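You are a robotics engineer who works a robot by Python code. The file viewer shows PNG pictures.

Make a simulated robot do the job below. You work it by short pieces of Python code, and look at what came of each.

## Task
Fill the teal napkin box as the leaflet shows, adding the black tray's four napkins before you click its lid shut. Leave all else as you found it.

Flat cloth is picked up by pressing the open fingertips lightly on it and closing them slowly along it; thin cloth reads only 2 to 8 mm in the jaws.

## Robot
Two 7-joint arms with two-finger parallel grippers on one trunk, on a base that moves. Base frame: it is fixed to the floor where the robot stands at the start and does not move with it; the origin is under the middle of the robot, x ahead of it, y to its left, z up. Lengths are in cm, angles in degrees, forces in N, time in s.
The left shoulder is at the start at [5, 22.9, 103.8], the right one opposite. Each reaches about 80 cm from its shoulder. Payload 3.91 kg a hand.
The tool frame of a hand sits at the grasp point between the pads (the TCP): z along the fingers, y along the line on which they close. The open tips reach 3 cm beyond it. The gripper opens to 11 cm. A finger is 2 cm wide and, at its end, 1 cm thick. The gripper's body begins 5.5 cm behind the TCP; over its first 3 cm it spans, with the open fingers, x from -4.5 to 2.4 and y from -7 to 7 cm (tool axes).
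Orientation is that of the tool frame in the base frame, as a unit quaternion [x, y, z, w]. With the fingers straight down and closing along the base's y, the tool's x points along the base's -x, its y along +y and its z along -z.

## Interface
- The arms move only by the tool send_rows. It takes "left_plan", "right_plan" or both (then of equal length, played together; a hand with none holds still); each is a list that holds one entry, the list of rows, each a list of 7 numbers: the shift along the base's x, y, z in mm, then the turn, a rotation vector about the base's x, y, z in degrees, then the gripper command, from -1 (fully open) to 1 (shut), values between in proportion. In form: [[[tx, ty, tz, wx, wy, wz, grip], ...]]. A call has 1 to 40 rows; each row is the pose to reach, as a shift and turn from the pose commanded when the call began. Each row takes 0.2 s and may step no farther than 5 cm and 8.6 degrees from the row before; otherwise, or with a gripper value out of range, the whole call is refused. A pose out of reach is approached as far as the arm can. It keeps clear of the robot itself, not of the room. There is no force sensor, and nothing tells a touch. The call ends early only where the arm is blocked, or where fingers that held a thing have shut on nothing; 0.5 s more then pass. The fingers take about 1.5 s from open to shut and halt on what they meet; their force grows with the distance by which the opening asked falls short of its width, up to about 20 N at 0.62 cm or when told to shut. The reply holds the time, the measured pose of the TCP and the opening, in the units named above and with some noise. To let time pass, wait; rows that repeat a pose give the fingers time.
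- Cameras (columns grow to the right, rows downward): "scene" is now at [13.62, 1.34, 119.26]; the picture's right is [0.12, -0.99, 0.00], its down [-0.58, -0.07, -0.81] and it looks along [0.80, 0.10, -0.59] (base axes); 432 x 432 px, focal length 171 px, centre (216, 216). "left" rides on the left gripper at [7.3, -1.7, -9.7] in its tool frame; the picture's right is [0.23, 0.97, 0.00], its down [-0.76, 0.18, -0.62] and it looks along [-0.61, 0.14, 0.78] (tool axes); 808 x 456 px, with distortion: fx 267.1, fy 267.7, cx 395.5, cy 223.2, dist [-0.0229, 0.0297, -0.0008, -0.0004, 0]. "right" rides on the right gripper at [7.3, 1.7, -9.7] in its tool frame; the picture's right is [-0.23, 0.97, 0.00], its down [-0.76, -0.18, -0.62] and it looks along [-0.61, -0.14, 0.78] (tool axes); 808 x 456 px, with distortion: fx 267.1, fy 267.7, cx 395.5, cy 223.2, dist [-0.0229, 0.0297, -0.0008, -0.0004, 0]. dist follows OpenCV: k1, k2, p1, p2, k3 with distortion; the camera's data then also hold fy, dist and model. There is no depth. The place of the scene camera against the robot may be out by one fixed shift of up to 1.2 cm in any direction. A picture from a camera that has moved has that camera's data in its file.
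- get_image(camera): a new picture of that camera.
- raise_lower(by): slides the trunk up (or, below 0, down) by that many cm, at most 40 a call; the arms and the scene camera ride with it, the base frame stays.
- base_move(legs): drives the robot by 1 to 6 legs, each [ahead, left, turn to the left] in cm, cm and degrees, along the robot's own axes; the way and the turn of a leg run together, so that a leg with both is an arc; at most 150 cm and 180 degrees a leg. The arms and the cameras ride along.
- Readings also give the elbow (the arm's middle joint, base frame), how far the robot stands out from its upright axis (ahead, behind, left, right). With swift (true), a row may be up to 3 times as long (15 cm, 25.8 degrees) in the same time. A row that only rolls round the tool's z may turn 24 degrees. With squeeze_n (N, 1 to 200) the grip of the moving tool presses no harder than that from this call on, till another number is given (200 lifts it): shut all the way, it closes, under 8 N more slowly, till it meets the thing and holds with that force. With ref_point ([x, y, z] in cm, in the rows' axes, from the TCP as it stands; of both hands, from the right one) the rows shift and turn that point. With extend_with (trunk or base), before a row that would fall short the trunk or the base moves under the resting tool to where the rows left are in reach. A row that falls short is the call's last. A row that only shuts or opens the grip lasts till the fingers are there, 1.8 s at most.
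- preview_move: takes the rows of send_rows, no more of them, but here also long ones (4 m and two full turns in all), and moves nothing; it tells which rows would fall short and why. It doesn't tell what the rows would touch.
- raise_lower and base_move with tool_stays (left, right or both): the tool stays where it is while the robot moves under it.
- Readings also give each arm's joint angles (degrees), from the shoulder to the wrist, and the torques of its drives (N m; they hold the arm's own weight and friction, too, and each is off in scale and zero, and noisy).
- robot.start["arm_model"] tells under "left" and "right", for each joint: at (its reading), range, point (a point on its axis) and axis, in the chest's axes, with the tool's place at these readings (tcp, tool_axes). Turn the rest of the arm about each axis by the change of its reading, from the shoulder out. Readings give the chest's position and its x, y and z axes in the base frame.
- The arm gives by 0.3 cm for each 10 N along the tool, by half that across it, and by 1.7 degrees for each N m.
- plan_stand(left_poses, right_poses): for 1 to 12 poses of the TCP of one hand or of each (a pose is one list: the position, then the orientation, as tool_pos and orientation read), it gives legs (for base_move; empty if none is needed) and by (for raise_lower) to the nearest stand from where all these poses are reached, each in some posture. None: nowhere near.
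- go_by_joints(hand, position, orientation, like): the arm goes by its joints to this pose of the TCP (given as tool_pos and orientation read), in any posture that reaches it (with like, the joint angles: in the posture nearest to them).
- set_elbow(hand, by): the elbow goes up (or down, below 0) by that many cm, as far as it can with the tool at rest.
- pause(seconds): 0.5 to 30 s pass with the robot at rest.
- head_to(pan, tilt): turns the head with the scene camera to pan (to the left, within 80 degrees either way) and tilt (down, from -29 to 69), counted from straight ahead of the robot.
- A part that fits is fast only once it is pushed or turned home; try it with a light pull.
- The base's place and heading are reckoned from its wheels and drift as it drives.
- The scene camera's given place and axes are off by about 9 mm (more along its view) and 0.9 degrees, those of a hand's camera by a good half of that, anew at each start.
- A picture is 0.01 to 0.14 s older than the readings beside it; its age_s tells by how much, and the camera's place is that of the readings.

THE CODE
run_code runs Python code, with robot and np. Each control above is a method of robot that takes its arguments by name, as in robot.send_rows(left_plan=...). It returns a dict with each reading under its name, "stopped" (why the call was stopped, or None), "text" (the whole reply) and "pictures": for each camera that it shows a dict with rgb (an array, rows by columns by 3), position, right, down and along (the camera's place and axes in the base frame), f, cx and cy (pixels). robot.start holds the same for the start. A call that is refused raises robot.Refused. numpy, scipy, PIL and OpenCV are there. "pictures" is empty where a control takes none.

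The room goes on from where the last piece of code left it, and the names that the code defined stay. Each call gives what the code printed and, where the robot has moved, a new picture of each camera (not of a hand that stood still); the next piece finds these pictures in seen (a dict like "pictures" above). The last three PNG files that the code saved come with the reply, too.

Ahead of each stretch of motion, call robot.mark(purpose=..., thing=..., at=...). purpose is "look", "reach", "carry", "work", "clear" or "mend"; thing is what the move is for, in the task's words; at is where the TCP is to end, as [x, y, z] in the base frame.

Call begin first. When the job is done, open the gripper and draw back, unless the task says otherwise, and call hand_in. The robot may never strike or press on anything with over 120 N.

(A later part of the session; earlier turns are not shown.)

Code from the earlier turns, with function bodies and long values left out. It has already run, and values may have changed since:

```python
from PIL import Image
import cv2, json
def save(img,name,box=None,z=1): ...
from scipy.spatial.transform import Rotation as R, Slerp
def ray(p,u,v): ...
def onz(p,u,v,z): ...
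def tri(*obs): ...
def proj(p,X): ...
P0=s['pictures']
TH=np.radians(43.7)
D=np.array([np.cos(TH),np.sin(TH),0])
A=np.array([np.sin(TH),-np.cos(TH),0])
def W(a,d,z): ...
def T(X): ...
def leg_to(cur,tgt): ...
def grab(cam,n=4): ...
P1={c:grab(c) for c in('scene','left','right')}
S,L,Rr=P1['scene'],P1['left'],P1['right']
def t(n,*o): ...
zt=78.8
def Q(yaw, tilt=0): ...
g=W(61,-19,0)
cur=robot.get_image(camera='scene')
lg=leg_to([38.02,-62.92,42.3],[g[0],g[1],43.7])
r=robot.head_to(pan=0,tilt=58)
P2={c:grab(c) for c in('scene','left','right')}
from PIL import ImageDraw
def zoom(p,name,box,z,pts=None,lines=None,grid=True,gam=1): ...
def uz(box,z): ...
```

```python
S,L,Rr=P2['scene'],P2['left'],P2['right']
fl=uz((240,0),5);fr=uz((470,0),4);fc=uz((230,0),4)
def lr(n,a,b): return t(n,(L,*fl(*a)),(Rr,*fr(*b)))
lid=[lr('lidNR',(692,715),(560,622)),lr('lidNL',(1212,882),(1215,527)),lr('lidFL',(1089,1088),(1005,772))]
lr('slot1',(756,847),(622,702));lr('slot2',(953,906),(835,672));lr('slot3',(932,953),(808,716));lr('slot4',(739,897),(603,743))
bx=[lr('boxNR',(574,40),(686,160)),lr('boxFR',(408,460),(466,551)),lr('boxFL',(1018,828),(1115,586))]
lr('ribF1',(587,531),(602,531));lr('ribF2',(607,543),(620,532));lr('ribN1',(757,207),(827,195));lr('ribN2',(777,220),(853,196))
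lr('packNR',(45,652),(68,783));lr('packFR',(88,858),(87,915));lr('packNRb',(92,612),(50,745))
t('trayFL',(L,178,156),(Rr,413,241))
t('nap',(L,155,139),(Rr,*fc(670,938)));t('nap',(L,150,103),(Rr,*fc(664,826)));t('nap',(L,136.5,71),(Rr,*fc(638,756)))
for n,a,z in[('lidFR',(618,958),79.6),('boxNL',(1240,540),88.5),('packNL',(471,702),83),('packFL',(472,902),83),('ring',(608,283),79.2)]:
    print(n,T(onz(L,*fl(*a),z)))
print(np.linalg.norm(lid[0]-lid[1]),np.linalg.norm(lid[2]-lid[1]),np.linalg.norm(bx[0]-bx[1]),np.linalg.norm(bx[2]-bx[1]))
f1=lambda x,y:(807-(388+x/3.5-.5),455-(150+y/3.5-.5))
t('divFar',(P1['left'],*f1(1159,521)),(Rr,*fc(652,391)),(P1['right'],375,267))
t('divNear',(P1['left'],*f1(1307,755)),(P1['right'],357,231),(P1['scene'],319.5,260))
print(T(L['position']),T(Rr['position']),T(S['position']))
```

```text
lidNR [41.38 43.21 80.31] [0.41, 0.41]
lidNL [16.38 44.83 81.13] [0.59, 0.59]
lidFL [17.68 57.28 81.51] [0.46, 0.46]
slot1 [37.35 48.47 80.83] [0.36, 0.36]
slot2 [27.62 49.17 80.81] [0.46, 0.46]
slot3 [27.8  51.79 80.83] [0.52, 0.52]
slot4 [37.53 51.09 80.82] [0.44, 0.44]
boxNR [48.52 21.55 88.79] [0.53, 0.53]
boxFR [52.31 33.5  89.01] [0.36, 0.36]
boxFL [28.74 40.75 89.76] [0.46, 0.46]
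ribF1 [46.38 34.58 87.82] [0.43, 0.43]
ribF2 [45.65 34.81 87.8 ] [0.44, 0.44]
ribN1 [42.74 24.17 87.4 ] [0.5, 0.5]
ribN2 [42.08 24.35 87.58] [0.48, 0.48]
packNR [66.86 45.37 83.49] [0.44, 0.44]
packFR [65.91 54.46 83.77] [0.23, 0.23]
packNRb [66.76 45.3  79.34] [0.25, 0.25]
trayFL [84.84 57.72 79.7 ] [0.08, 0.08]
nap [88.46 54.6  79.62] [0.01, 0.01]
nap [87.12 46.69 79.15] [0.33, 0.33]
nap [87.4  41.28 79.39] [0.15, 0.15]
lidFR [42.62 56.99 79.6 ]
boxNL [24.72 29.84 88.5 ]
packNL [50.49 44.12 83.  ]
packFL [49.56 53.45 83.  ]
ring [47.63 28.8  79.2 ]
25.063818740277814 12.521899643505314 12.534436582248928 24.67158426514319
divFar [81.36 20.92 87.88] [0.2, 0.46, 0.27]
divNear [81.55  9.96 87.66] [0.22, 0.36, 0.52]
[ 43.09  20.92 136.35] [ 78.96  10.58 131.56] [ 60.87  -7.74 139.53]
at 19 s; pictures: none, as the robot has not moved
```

```python
def pose(a,d,z,yaw=0,tilt=0): return [float(x) for x in list(W(a,d,z))+list(Q(yaw,tilt).as_quat())]
def apply_legs(cur,legs):
    x,y,h=cur
    for l in legs:
        t_=np.radians(l[2]); b=np.array(l[:2],float)
        if abs(t_)>1e-6: b=np.array([[np.sin(t_),-(1-np.cos(t_))],[1-np.cos(t_),np.sin(t_)]])/t_@b
        hh=np.radians(h); x+=b[0]*np.cos(hh)-b[1]*np.sin(hh); y+=b[0]*np.sin(hh)+b[1]*np.cos(hh); h+=l[2]
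    return [x,y,h]
base=[73.94,-50.34,44.2]
def ps(name,**k):
    r=robot.plan_stand(**k)
    if r['legs'] is None: print(name,None); return
    e=apply_legs(base,r['legs']); print(name,r['legs'],r['by'],'->',T([e[0],e[1],0])[:2],round(e[2]-43.7,1))
ps('pack',right_poses=[pose(58,49.5,84,-85)])
ps('pack+box',right_poses=[pose(58,49.5,84,-85),pose(35,32,85,-107)])
ps('naps',right_poses=[pose(108,51,82),pose(93,38,82)])
ps('naps+box',right_poses=[pose(108,51,82),pose(35,32,88)])
ps('lid',right_poses=[pose(29,47,82,-90)])
for d in(44,47,50,52,54,56,58): ps('d%d'%d,right_poses=[pose(75,d,82)])
zoom(P2['scene'],'a.png',(270,40,432,180),8,gam=.6)
zoom(P1['scene'],'b.png',(90,110,210,210),10,gam=.6)
```

```text
pack [[0.0, 0.0, 90.0]] -40.0 -> [ 60.74 -18.71] 90.5
pack+box [[0.0, 0.0, 90.0]] -40.0 -> [ 60.74 -18.71] 90.5
naps [[-7.5, -30.0, 0.0], [0.0, 0.0, 60.0]] -20.0 -> [ 90.81 -25.95] 60.5
naps+box [[0.0, -22.5, 0.0], [0.0, 0.0, 90.0]] -40.0 -> [ 83.24 -18.51] 90.5
lid [[0.0, 7.5, 0.0], [0.0, 0.0, 90.0]] -40.0 -> [ 53.24 -18.77] 90.5
d44 [[0.0, 0.0, 15.0]] -20.0 -> [ 60.74 -18.71] 15.5
d47 [[0.0, 0.0, 90.0]] -40.0 -> [ 60.74 -18.71] 90.5
d50 [[0.0, -7.5, 0.0], [0.0, 0.0, 90.0]] -40.0 -> [ 68.24 -18.64] 90.5
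d52 [[0.0, -15.0, 0.0], [0.0, 0.0, 90.0]] -40.0 -> [ 75.74 -18.58] 90.5
d54 [[0.0, -15.0, 0.0], [0.0, 0.0, 90.0]] -40.0 -> [ 75.74 -18.58] 90.5
d56 [[0.0, -15.0, 0.0], [0.0, 0.0, 90.0]] -40.0 -> [ 75.74 -18.58] 90.5
d58 [[0.0, -15.0, 0.0], [0.0, 0.0, 90.0]] -40.0 -> [ 75.74 -18.58] 90.5
at 19 s; pictures: scene, a.png, b.png
```

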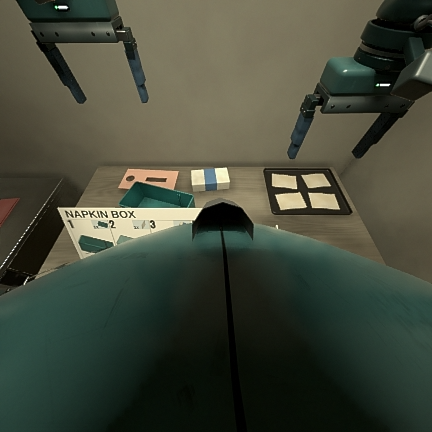

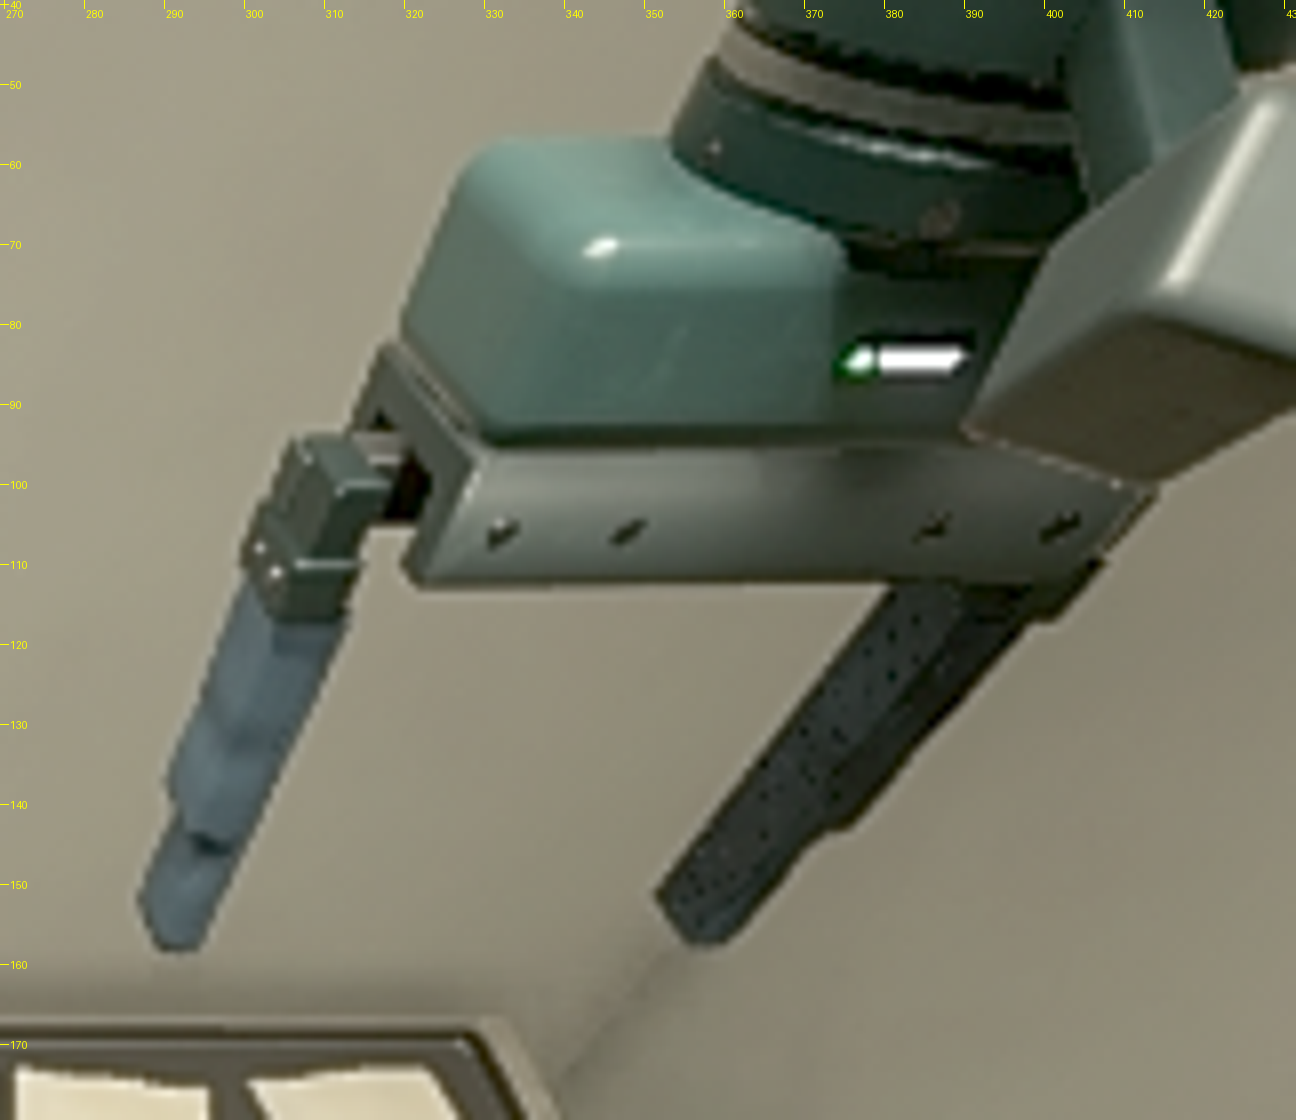

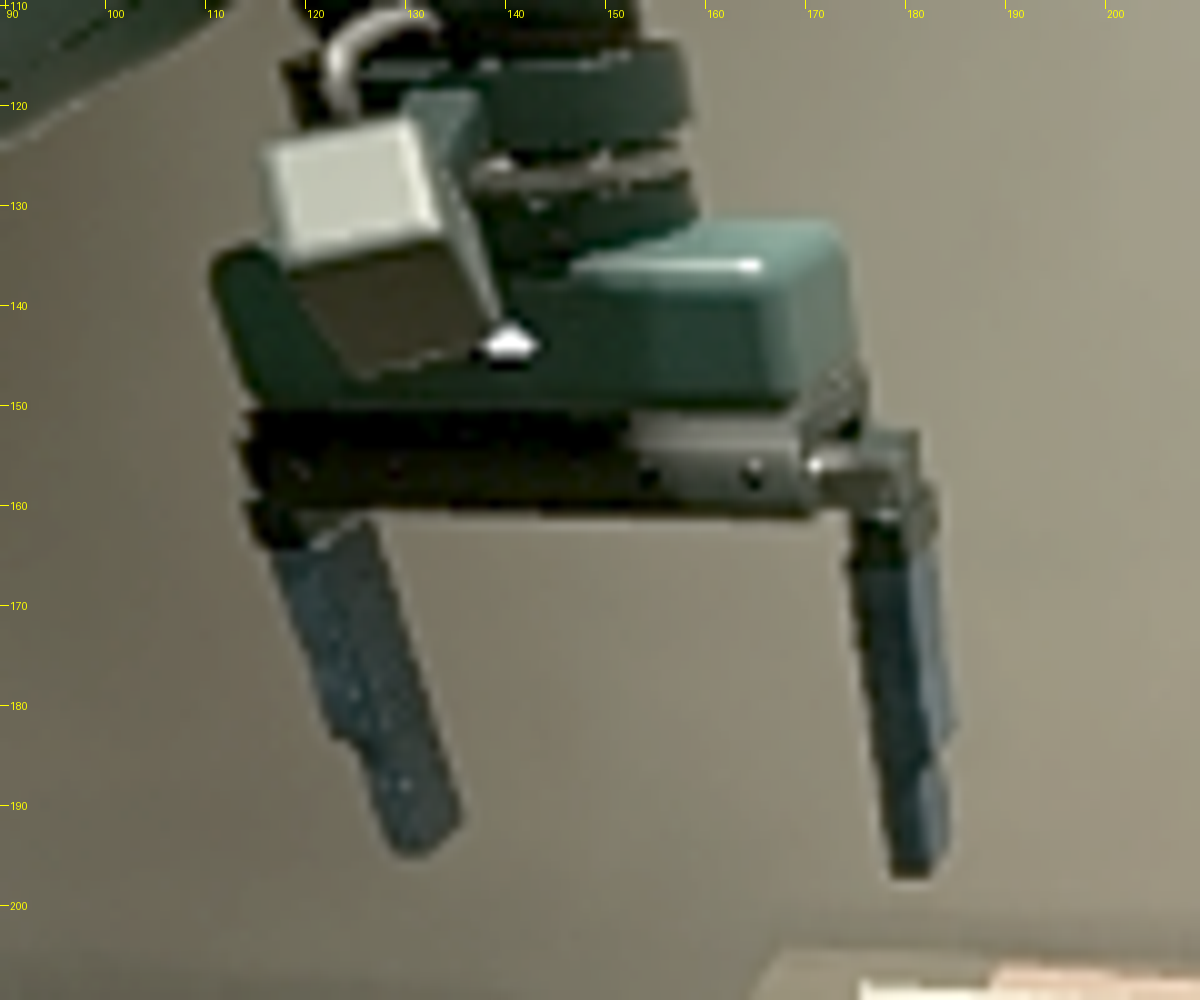

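```python
ps_=[robot.get_image(camera='right')['pictures']['right'] for _ in range(5)]
print(np.array([p['position'] for p in ps_]), [p['along'].tolist() for p in ps_])
CAMT={'right':np.array([7.3,1.7,-9.7]),'left':np.array([7.3,-1.7,-9.7])}
def camR(p): return np.stack([p['right'],p['down'],p['along']],1)
_r=np.array([-.2266,.974,0]);_a=np.array([-.6077,-.1416,.7815]);_a/=np.linalg.norm(_a);_r-=_a*(_r@_a);_r/=np.linalg.norm(_r)
CAMR={'right':np.stack([_r,np.cross(_a,_r),_a],1)}
_r=_r*[-1,1,1]*[1,1,-1];_a=_a*[1,-1,1]
CAMR['left']=np.stack([_r,np.cross(_a,_r),_a],1)
def tool_of(p,h):
    Rt=R.from_matrix(camR(p)@CAMR[h].T); return np.array(p['position'])-Rt.apply(CAMT[h]),Rt
def now(h,n=3): return tool_of(grab(h,n),h)
G={'left':-1.,'right':-1.}
def gw(w): return float(np.clip(1-2*w/11,-1,1))
def mkrows(p0,R0,g0,wps,v=3.5,w=7.0,blend=0):
    # wps: (pos,rot,grip); smooth path through them, eased at both ends
    P=[p0]+[np.array(x[0],float) for x in wps]; Rs=[R0]; gs=[g0]
    for x in wps:
        Rs.append(x[1] if len(x)>1 and x[1] is not None else Rs[-1]); gs.append(x[2] if len(x)>2 and x[2] is not None else gs[-1])
    c=[max(np.linalg.norm(P[i+1]-P[i])/v,np.degrees((Rs[i+1]*Rs[i].inv()).magnitude())/w,1e-3) for i in range(len(wps))]
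    s=np.r_[0,np.cumsum(c)]; tot=s[-1]
    n=int(np.ceil(tot+1.0)); sp=np.ones(n); 
    if n>=3: sp[0]=sp[-1]=.5
    ss=np.cumsum(sp)/sp.sum()*tot
    sl=Slerp(s,R.concatenate(Rs)); P=np.array(P); rows=[]
    for x in ss:
        x=min(x,tot); b=min(blend,x,tot-x)
        pos=np.mean([[np.interp(y,s,P[:,k]) for k in range(3)] for y in np.linspace(x-b,x+b,9)],0)
        rows.append([float(q) for q in np.r_[(pos-p0)*10,np.degrees((sl(x)*R0.inv()).as_rotvec()),np.interp(x,s,gs)]])
    return rows
def rep(r,h):
    Rm=R.from_quat(r[h+'_orientation']); e=(Rm*Q(0).inv()).as_rotvec(degrees=True)
    print(h,'at',T(r[h+'_tool_pos']),'rot(a,d,z)',np.array([e@A,e@D,e[2]]),'grip',r[h+'_grip_width'],'elbow',T(r[h+'_elbow']),'\n  q',r[h+'_joint angles'],'tq',r[h+'_joint torques'],'chest z',r['chest position'][2],'stopped:',r['stopped'])
def go(h,wps,v=3.5,w=7.0,blend=0,dry=False,**k):
    global last
    p0,R0=now(h); rows=mkrows(p0,R0,G[h],wps,v,w,blend)
    if dry: print(len(rows),robot.preview_move(**{h+'_plan':[rows]})['text']); return
    last=robot.send_rows(**{h+'_plan':[rows]},**k); G[h]=rows[-1][6]; rep(last,h)
    if last['stopped']: print(last['text'][-400:])
    return last
def rel(h,dv,n=2,rv=(0,0,0),g=None,**k):
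    global last
    g0=G[h]; g=g0 if g is None else g
    rows=[[float(x) for x in np.r_[np.array(dv)*10*(i+1)/n,np.array(rv)*(i+1)/n,g0+(g-g0)*(i+1)/n]] for i in range(n)]
    last=robot.send_rows(**{h+'_plan':[rows]},**k); G[h]=g; rep(last,h)
    if last['stopped']: print(last['text'][-400:])
    return last
def mark(p,th,X): robot.mark(purpose=p,thing=th,at=[float(x) for x in X])
mark('reach','divider',W(81.4,15.5,87.3))
go('right',[(W(81.4,15.5,97),Q(0),gw(3.5))])
P3={c:grab(c) for c in('scene','left','right')}
zoom(P3['right'],'a.png',(250,0,560,280),4,lines=[[W(81.36,20.92,87.8),W(81.55,9.96,87.7)]])
```

```text
[[107.7  -43.28 131.56]
 [107.7  -43.28 131.56]
 [107.7  -43.28 131.56]
 [107.7  -43.28 131.56]
 [107.7  -43.28 131.56]] [[0.5348, 0.3217, -0.7814], [0.5348, 0.3217, -0.7814], [0.5348, 0.3217, -0.7814], [0.5348, 0.3217, -0.7814], [0.5348, 0.3217, -0.7814]]
right at [81.56 15.47 97.08] rot(a,d,z) [-0.04 -0.11  0.09] grip 3.49 elbow [108.6    3.43 119.94] 
  q [65.2, 57.1, -86.7, 125.3, -111.1, 83.6, -110.7] tq [12.23, 3.88, 4.54, 2.71, -0.02, -0.13, -0.04] chest z 127.84 stopped: None
at 21 s; pictures: scene, right, a.png
```

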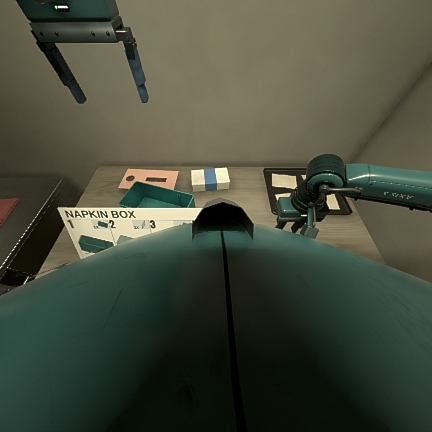

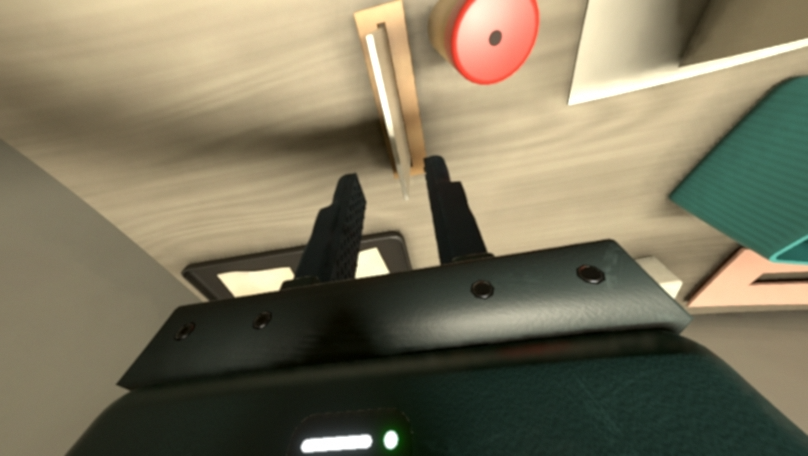

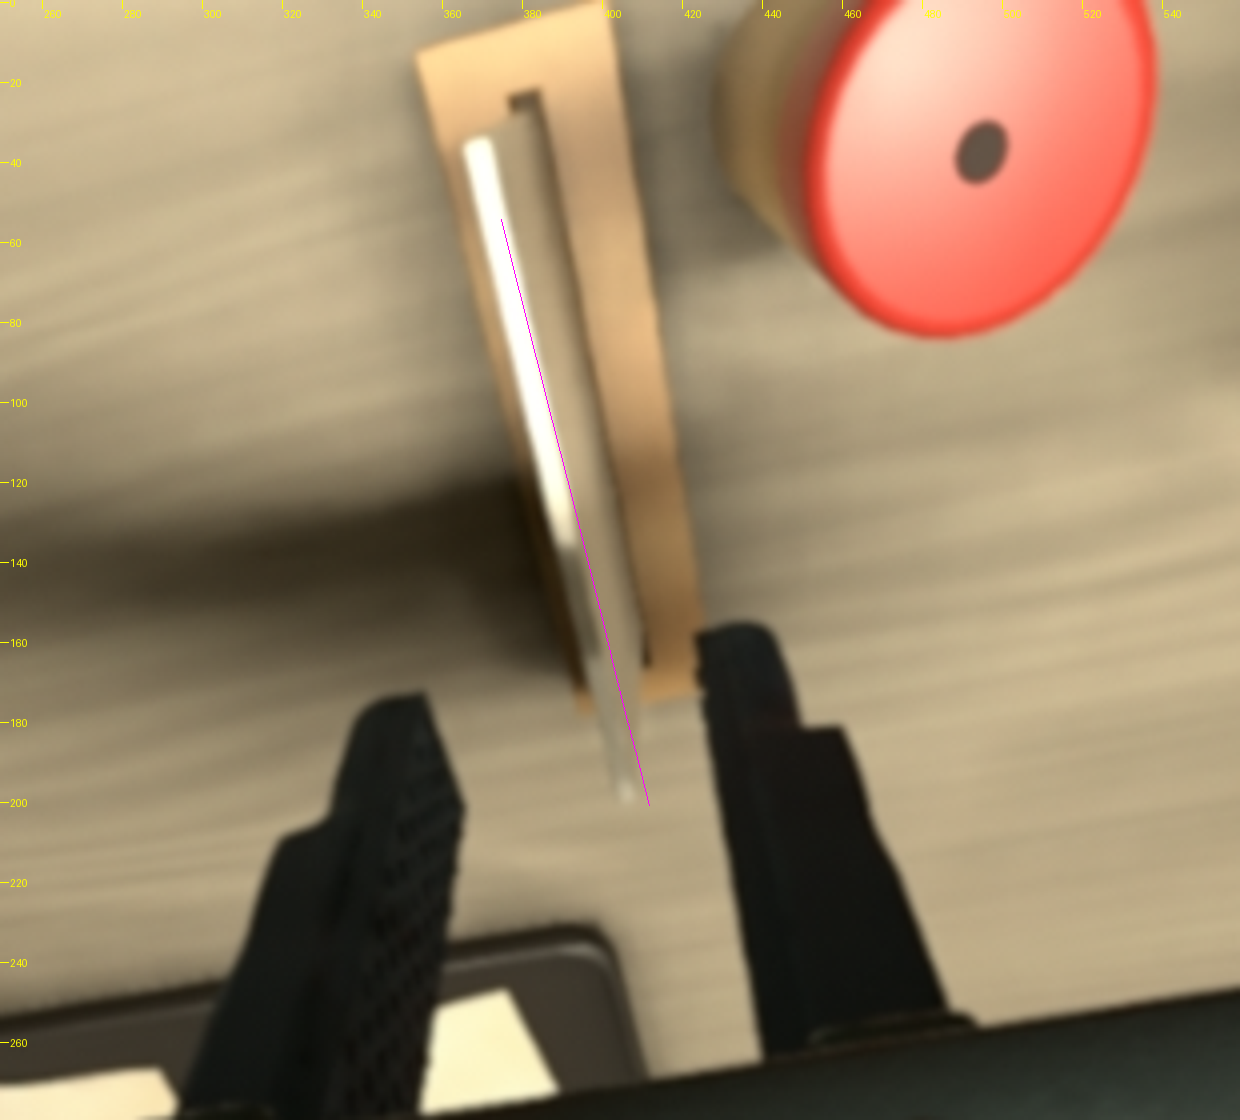

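```python
from scipy.optimize import least_squares
from scipy.ndimage import map_coordinates, gaussian_filter
print(T(now('right')[0]))
CAL={'right':np.zeros(6),'left':np.zeros(6)}
def camtool(h,c=None):
    c=CAL[h] if c is None else c
    Rc=R.from_rotvec(c[3:],degrees=True).as_matrix()@CAMR[h]
    return dict(P2[h],position=CAMT[h]+c[:3],right=Rc[:,0],down=Rc[:,1],along=Rc[:,2])
def fix(p,h,c=None):
    pos,Rt=tool_of(p,h); ct=camtool(h,c)
    return dict(p,position=pos+Rt.apply(ct['position']),right=Rt.apply(ct['right']),down=Rt.apply(ct['down']),along=Rt.apply(ct['along']))
def flines(w): return [[(1,s*w/2,-5),(1,s*w/2,3),(-1,s*w/2,3),(-1,s*w/2,-5)] for s in(1,-1)]+[[(0,s*w/2,3),(0,s*(w/2+1),3),(0,s*(w/2+1),0),(0,s*(w/2+1.5),0),(0,s*(w/2+1.5),-5)] for s in(1,-1)]
zoom(dict(camtool('right'),rgb=P3['right']['rgb']),'a.png',(270,130,510,300),6,lines=flines(3.5),gam=.6)
zoom(dict(camtool('right'),rgb=P0['right']['rgb']),'b.png',(170,120,650,320),3,lines=flines(11),gam=.6)
zoom(dict(camtool('left'),rgb=P2['left']['rgb']),'c.png',(150,130,630,330),3,lines=flines(11),gam=.6)
```

```text
[81.52 15.5  97.15]
at 21 s; pictures: a.png, b.png, c.png
```

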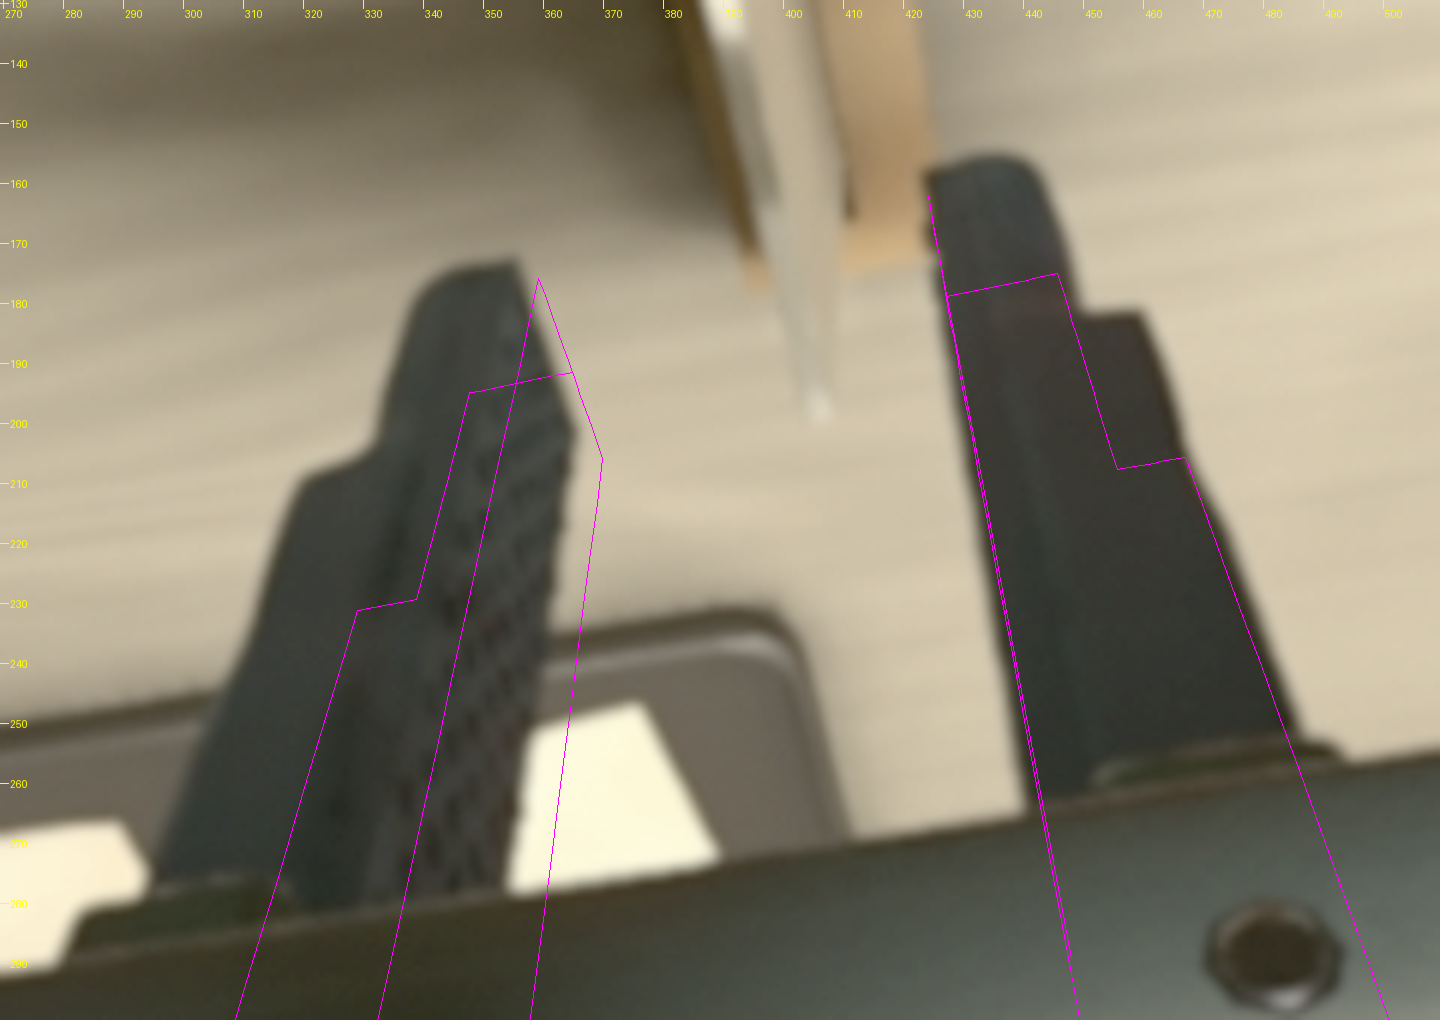

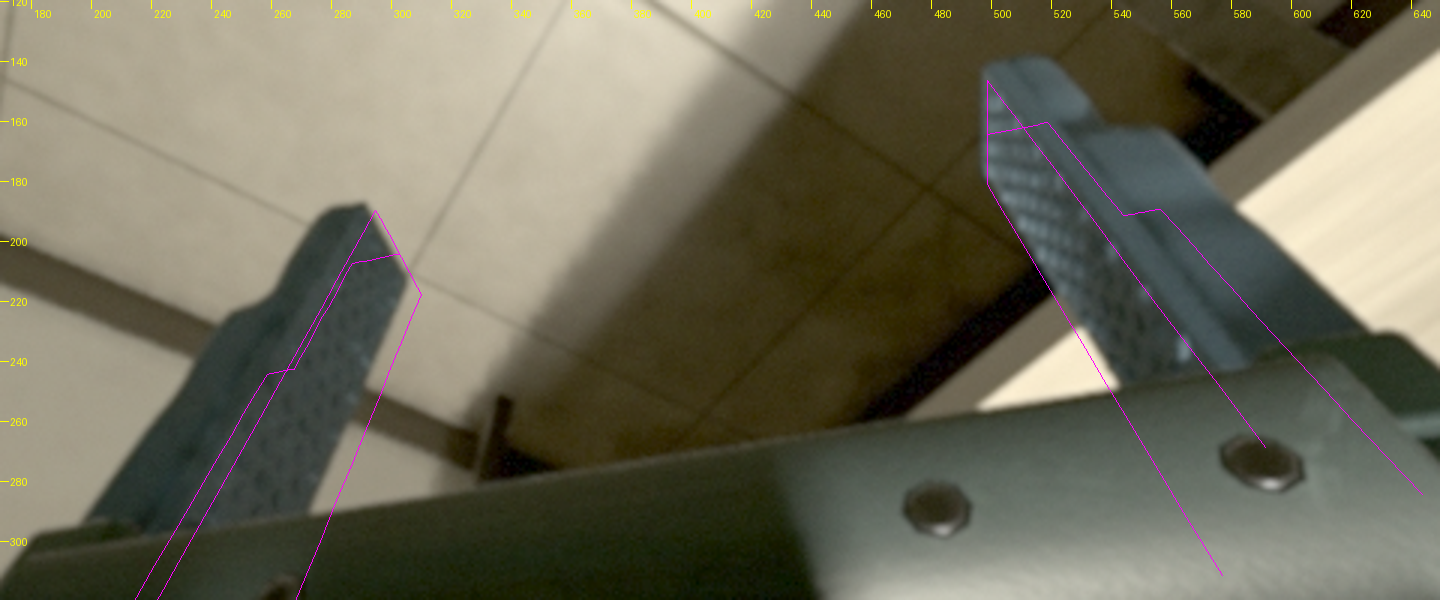

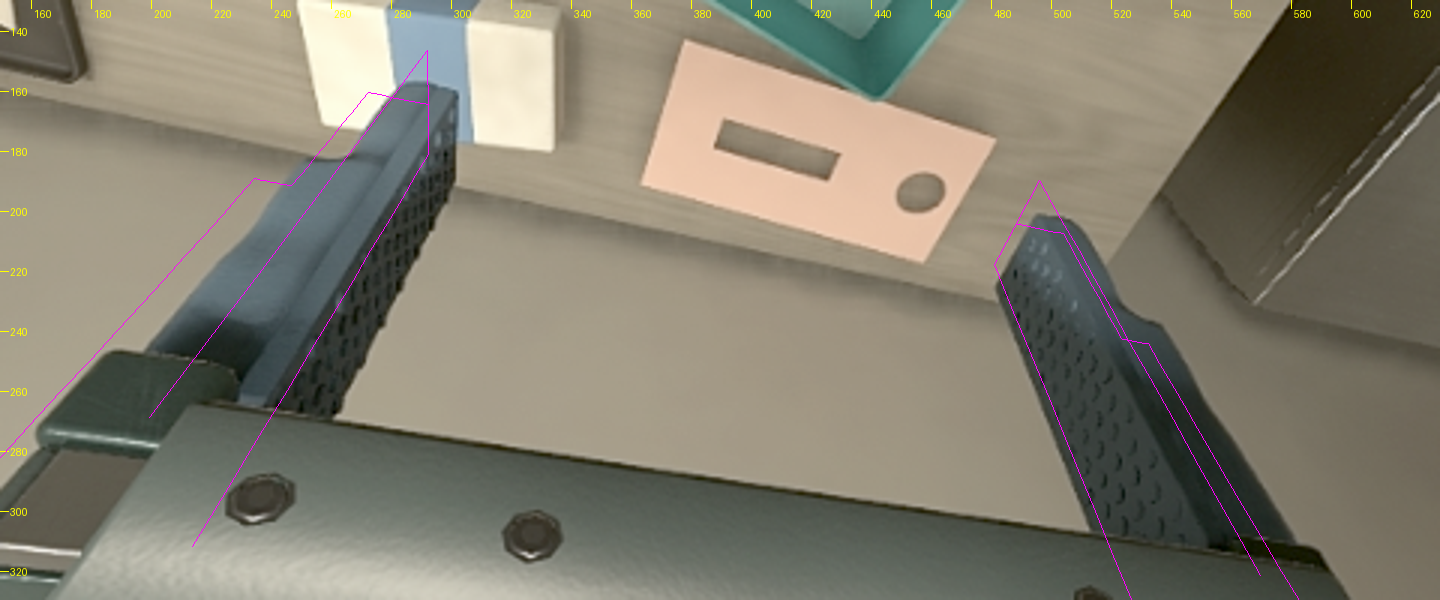

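```python
def tiles(items,name,r=14,z=9,cols=5,gam=.7):
    n=len(items); w=(2*r+1)*z
    im=Image.new('RGB',(cols*w,-(-n//cols)*w)); d=ImageDraw.Draw(im)
    for i,(p,u,v) in enumerate(items):
        M=np.float32([[1/z,0,u-(w-1)/2/z],[0,1/z,v-(w-1)/2/z]])
        a=cv2.warpAffine(p['rgb'],M,(w,w),flags=cv2.INTER_CUBIC|cv2.WARP_INVERSE_MAP).astype(float)
        a=(255*np.clip(a/max(a.max(),1),0,1)**gam).astype(np.uint8)
        x0,y0=i%cols*w,i//cols*w; im.paste(Image.fromarray(a),(x0,y0)); c=(w-1)/2
        for k in range(-10,11,5):
            d.ellipse([x0+c+k*z-1,y0+c-1,x0+c+k*z+1,y0+c+1],fill='magenta'); d.ellipse([x0+c-1,y0+c+k*z-1,x0+c+1,y0+c+k*z+1],fill='magenta')
        d.text((x0+3,y0+3),'%d: %.1f,%.1f'%(i,u,v),fill='cyan'); d.rectangle([x0,y0,x0+w,y0+w],outline='black')
    im.save(name)
R2,R3,L2=P2['right'],P3['right'],P2['left']
tiles([(R2,185,331),(R2,262,320),(R2,482.5,289),(R2,590,274),(R3,179,306),(R3,611,239),(R3,117,384),(R3,690,317),(L2,236,296),(L2,327,308),(L2,516,333),(L2,583.5,342),(L2,213,264),(L2,589,312),(L2,638,390),(L2,165,337),(L2,302,160),(L2,494,201),(L2,481.5,225),(L2,301,192)],'a.png')
tiles([(R2,392.5,97),(R3,406.5,200),(R2,407,91.5),(R2,386,95.5),(R3,393.5,177.5),(R2,487,48.5),(R3,568,105),(R2,543,25.5),(R3,679,66.5),(R2,375.5,154.5),(R3,376.5,246.5),(R2,316,172),(R3,290,266.5),(R2,265,178),(R3,217,275),(R2,486.5,195),(R3,683,282),(R2,482,186),(R3,640,259),(R2,609.5,155),(R3,742,248),(R2,625,175),(R3,768,274)],'b.png')
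```

```text
at 21 s; pictures: a.png, b.png
```

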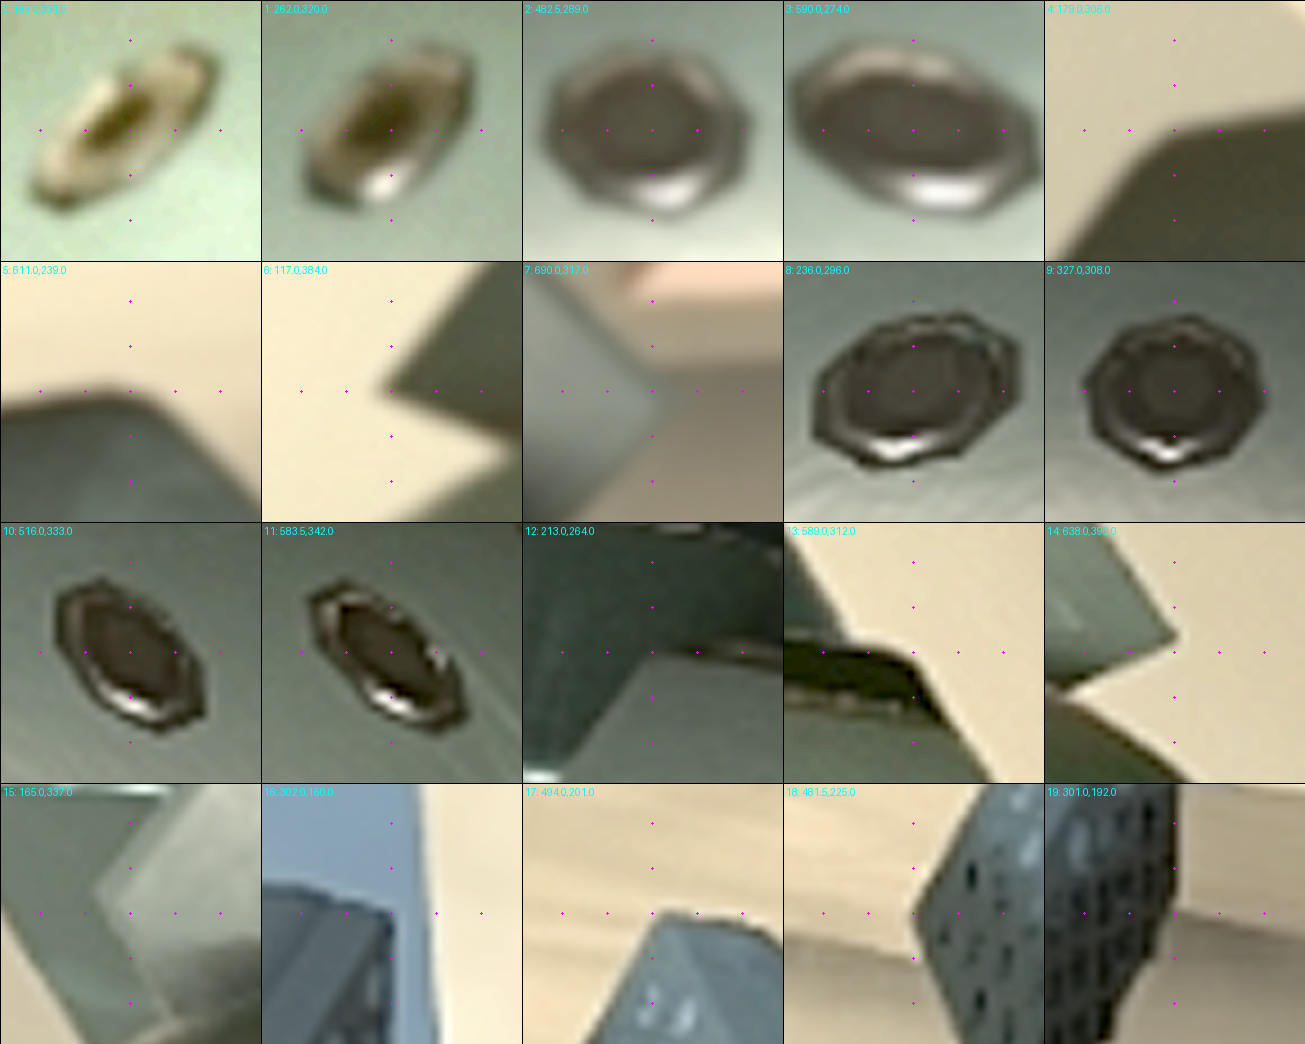

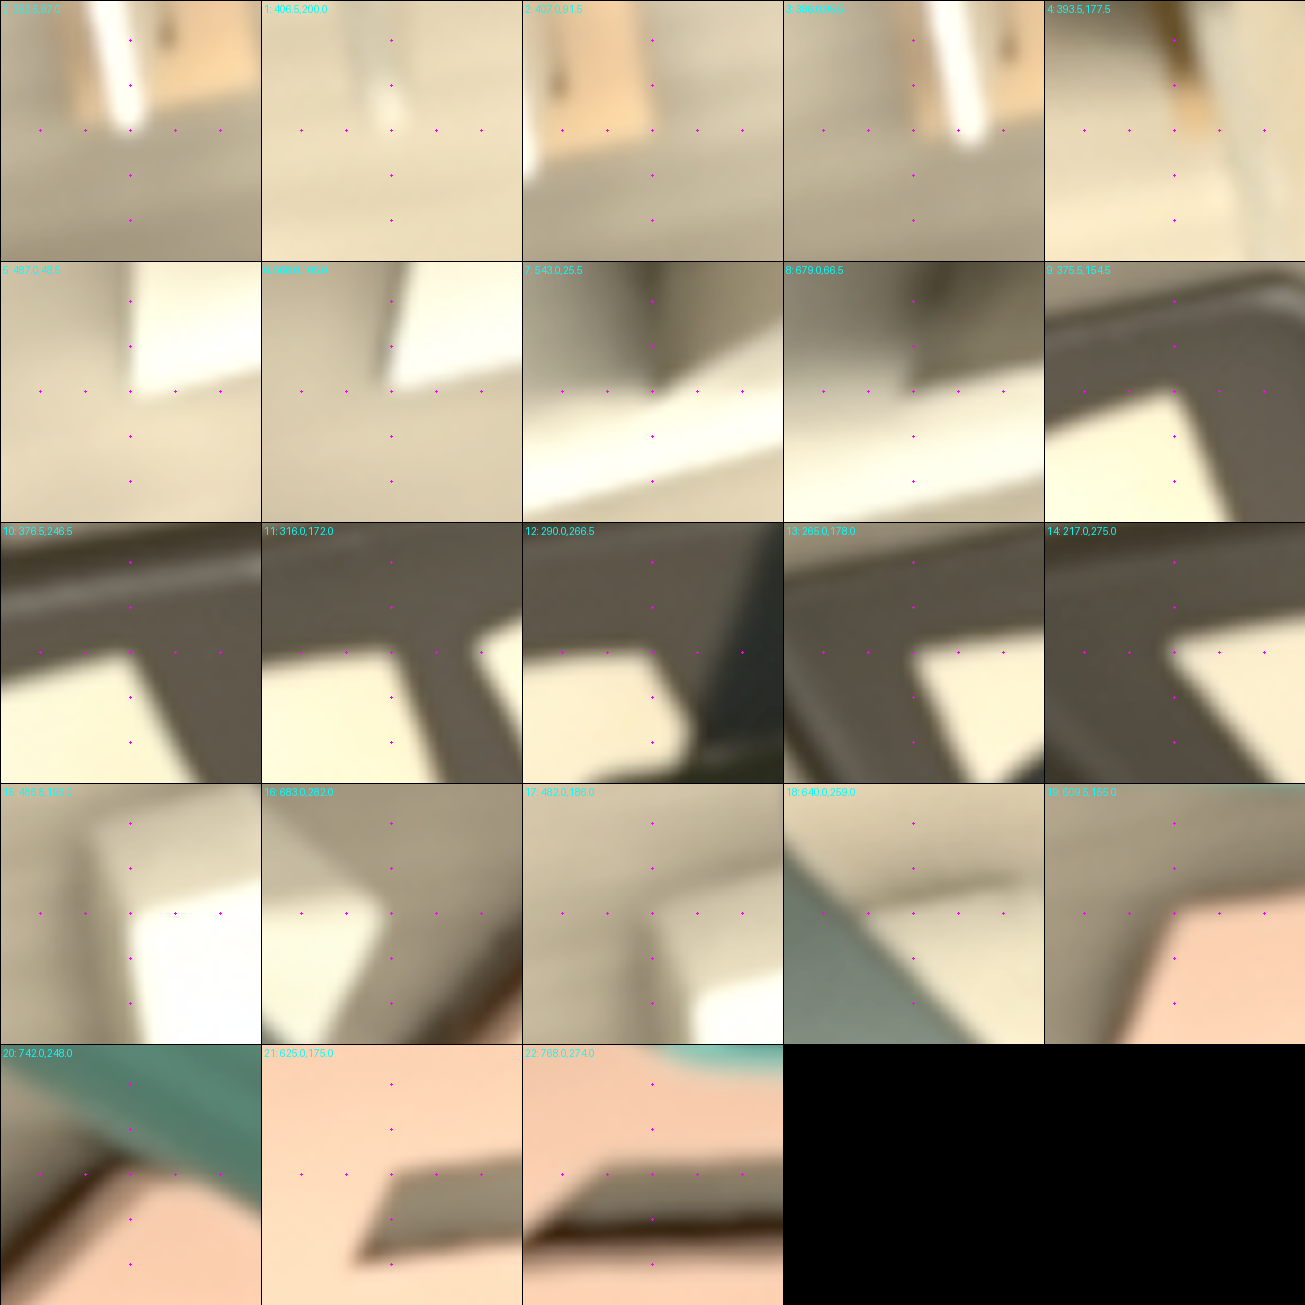

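```python
def fproj(Xc):
    x=Xc[...,0]/Xc[...,2];y=Xc[...,1]/Xc[...,2];r2=x*x+y*y;k=1-.0229*r2+.0297*r2*r2;p1,p2=-.0008,-.0004
    return np.stack([395.5+267.1*(x*k+2*p1*x*y+p2*(r2+2*x*x)),223.2+267.7*(y*k+p1*(r2+2*y*y)+2*p2*x*y)],-1)
VIEWS={'L2':(L2,'left',0),'R2':(R2,'right',0),'R3':(R3,'right',0),'L1':(P1['left'],'left',1),'R1':(P1['right'],'right',1)}
OBS={}
def ob(n,**k): OBS.setdefault(n,{}).update(k)
for n,a,b in[('lidNR',(692,715),(560,622)),('lidNL',(1212,882),(1215,527)),('lidFL',(1089,1088),(1005,772)),('slot1',(756,847),(622,702)),('slot2',(953,906),(835,672)),('slot3',(932,953),(808,716)),('slot4',(739,897),(603,743)),('ribF1',(587,531),(602,531)),('ribF2',(607,543),(620,532)),('ribN1',(757,207),(827,195)),('ribN2',(777,220),(853,196)),('packNR',(45,652),(68,783)),('packFR',(88,858),(87,915))]:
    ob(n,L2=fl(*a),R2=fr(*b))
ob('slot1',R3=(762.5,272.3))
ob('napA',L2=(155,139),R2=fc(670,938));ob('napB',L2=(150,103),R2=fc(664,826));ob('napC',L2=(136.5,71),R2=fc(638,756))
ob('divFar',R2=(392.5,96.7),R3=(406.5,200),L1=f1(1159,521));ob('hold',R2=(386.3,96),R3=(393.8,177.8));ob('lbase',R2=(487,49),R3=(567.8,104.8));ob('strut',R2=(543,26.3),R3=(678,66.7))
ob('divNear',R3=(368,33.7),L1=f1(1307,755))
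ob('tube',R3=(495,37.5),L1=f1(1206,665))
ob('holdN1',R3=(353,12.8),L1=f1(1200,785));
OBS.pop('holdN1')
ob('napD',R2=(375.5,154.5),R3=(376.5,246.5));ob('napE',R2=(316.2,171.8),R3=(289.3,266.3),L1=f1(1261,358));ob('napF',R2=(265,178),R3=(215.8,274.3))
ob('napA',L1=f1(957,204));ob('napB',L1=f1(976,275));ob('lidNL',L1=f1(84,152))
OBS['napE'].pop('L1')
ob('leafBR',L1=f1(840,899),R1=(422,156));ob('leafBL',L1=f1(34,697),R1=(654,103));ob('leafTL',L1=f1(93,194),R1=(771,269))
GOBS=[('right','s1',-1,(184.3,330.8)),('right','s2',-1,(261.8,319.9)),('right','s2',1,(482.2,289.1)),('right','s1',1,(590.2,274.1)),('right','c',-1,(115.5,383.8)),('right','c',1,(692.5,318.5)),
('left','s1',-1,(236.2,296)),('left','s2',-1,(326.9,308.2)),('left','s2',1,(515.9,333.6)),('left','s1',1,(583.2,342.6)),('left','c',1,(638.6,388.5)),('left','c',-1,(161,334.7)),
('left','fn',-5.5,(302.3,160)),('left','fn',5.5,(494.6,200.8)),('left','ff',5.5,(481.3,225.5)),
('right','fn',-1.75,(355.5,172.5)),('right','ff',-1.75,(365.75,200.8)),('right','fn',1.75,(423.25,158)),('right','fn',5.5,(497.8,141.8)),('right','ff',5.5,(497.8,175.75)),('right','fn',-5.5,(291.5,187)),('right','ff',-5.5,(305.75,213.25))]
def bundle(verbose=True):
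    vn=list(VIEWS); pn=[n for n in OBS if len(OBS[n])>1]; ns=max(v[2] for v in VIEWS.values())
    tp={v:tool_of(VIEWS[v][0],VIEWS[v][1]) for v in vn}
    X0=np.array([tri(*[(fix(VIEWS[v][0],VIEWS[v][1]),*uv) for v,uv in OBS[n].items()])[0] for n in pn])
    g0=np.array([2.4,-6,4.3,2.6,2.4,5.5,-7.5,1.0]); gs=np.array([.5,1,1,1,.3,1,1,.04])
    x0=np.r_[CAL['left'],CAL['right'],g0,np.zeros(3*ns),np.zeros(6*len(vn)),X0.ravel()]
    def un(x):
        i=20+3*ns; return {'left':x[:6],'right':x[6:12]},x[12:20],np.vstack([np.zeros(3),x[20:i].reshape(-1,3)]),x[i:i+6*len(vn)].reshape(-1,6),x[i+6*len(vn):].reshape(-1,3)
    idx={v:([i for i,n in enumerate(pn) if v in OBS[n]],np.array([OBS[n][v] for n in pn if v in OBS[n]])) for v in vn}
    C0=W(60,30,0)
    def res(x,show=False):
        c,g,st,dv,X=un(x); out=[]; Rc={h:R.from_rotvec(c[h][3:],degrees=True).as_matrix()@CAMR[h] for h in c}
        for h,k,s_,uv in GOBS:
            P={'s1':(g[0],s_*g[2],g[1]),'s2':(g[0],s_*g[3],g[1]),'c':(g[4],s_*g[5],g[6]),'fn':(g[7],s_,3),'ff':(-g[7],s_,3)}[k]
            e=fproj((np.array(P)-CAMT[h]-c[h][:3])@Rc[h])-uv; out.append(e/(.4 if k[0]=='s' else .7))
            if show and abs(e).max()>.9: print(h,k,s_,e)
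        for j,v in enumerate(vn):
            _,h,si=VIEWS[v]; ii,uv=idx[v]
            if not ii: continue
            Xs=R.from_euler('z',st[si,2],degrees=True).apply(X[ii]-C0)+C0+np.r_[st[si,:2],0]
            Xt=(R.from_rotvec(dv[j,3:],degrees=True)*tp[v][1]).inv().apply(Xs-tp[v][0]-dv[j,:3])
            e=fproj((Xt-CAMT[h]-c[h][:3])@Rc[h])-uv; out.append(e.ravel()/.6)
            if show:
                for i,q in zip(ii,e):
                    if abs(q).max()>.9: print(v,pn[i],q)
        for h in c: out+=[c[h][:3]/.35,c[h][3:]/.35]
        out+=[(g-g0)/gs,st[1:].ravel()/1.5,(dv[:,:3]/.05).ravel(),(dv[:,3:]/.06).ravel()]
        return np.concatenate(out)
    sol=least_squares(res,x0,loss='soft_l1',f_scale=2); c,g,st,dv,X=un(sol.x); res(sol.x,True)
    sd=np.sqrt(np.diag(np.linalg.inv(sol.jac.T@sol.jac)))
    CAL.update(c); print('cal',c,'\nsd',sd[:12],'\ng',g,'\nstands',st)
    if verbose:
        for v,q in zip(vn,dv): print(v,q)
        for n,q in zip(pn,X): print(n,T(q))
    return dict(zip(pn,X)),st
PT,ST=bundle()
```

```text
right fn -1.75 [ 1.05 -0.28]
right ff -1.75 [1.24 0.47]
right fn 1.75 [-1.01  0.12]
R2 napA [ 0.03 -0.93]
cal {'left': array([ 0.72, -0.47, -0.25,  0.03,  0.07, -0.3 ]), 'right': array([-0.33,  0.08,  0.05,  0.06,  0.02,  0.05])} 
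sd [0.04 0.03 0.04 0.08 0.16 0.11 0.04 0.03 0.04 0.07 0.16 0.08] 
g [ 2.26 -6.25  4.52  2.48  2.2   5.43 -7.24  0.94] 
stands [[ 0.    0.    0.  ]
 [-0.09  0.01  0.02]]
L2 [-0.02 -0.02  0.   -0.03  0.01  0.01]
R2 [ 0.02 -0.   -0.01 -0.02 -0.01 -0.02]
R3 [ 0.    0.02 -0.01  0.01  0.   -0.01]
L1 [ 0.01  0.    0.02  0.02 -0.03 -0.01]
R1 [-0.01 -0.   -0.01 -0.01  0.01  0.02]
lidNR [41.91 42.68 80.85]
lidNL [16.78 44.42 81.2 ]
lidFL [17.9  57.07 81.37]
slot1 [37.8  47.98 81.12]
slot2 [28.07 48.75 81.01]
slot3 [28.22 51.37 81.  ]
slot4 [38.01 50.6  81.16]
ribF1 [46.92 34.09 88.45]
ribF2 [46.19 34.32 88.41]
ribN1 [43.37 23.79 88.17]
ribN2 [42.73 23.98 88.32]
packNR [67.1  44.69 84.38]
packFR [66.16 53.71 84.51]
napA [88.25 53.7  80.64]
napB [86.88 45.83 80.49]
napC [87.12 40.51 80.72]
divFar [81.67 20.78 88.15]
hold [83.05 21.82 82.05]
lbase [65.6  18.94 80.3 ]
strut [57.17 18.05 80.08]
divNear [81.55  9.22 88.04]
tube [75.59 10.51 92.12]
napD [88.   32.46 80.3 ]
napE [101.39  33.37  80.41]
napF [112.54  32.19  80.79]
leafBR [64.89 -0.25 80.75]
leafBL [23.25  0.42 80.8 ]
leafTL [ 23.32  15.62 106.17]
at 21 s; pictures: none, as the robot has not moved
```

```python
go('right',[(W(81.6,15.0,92),Q(-.6),gw(2.4)),(W(81.6,15.0,87.6),None,gw(2.2))],v=2.5)
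P4={c:grab(c) for c in('right',)}
rel('right',(0,0,0),n=1,g=1)
P5={c:grab(c) for c in('right',)}
zoom(P4['right'],'a.png',(250,0,560,280),3);zoom(P5['right'],'b.png',(250,0,560,280),3)
```

```text
right at [81.68 14.96 87.22] rot(a,d,z) [ 0.06 -0.15 -0.99] grip 2.31 elbow [107.4    3.43 116.37] 
  q [56.2, 53.3, -93.8, 115.6, -122.9, 72.1, -110.3] tq [11.94, 3.27, 4.1, 3.1, -0.06, -0.13, 0.0] chest z 127.85 stopped: None
right at [81.33 14.9  87.23] rot(a,d,z) [ 0.11  0.57 -0.78] grip 0.33 elbow [107.35   2.94 116.3 ] 
  q [56.1, 53.1, -93.7, 115.6, -122.8, 71.6, -110.4] tq [12.02, 8.69, 4.0, 1.64, -0.42, 1.16, -0.14] chest z 127.65 stopped: None
at 24 s; pictures: scene, right, a.png, b.png
```

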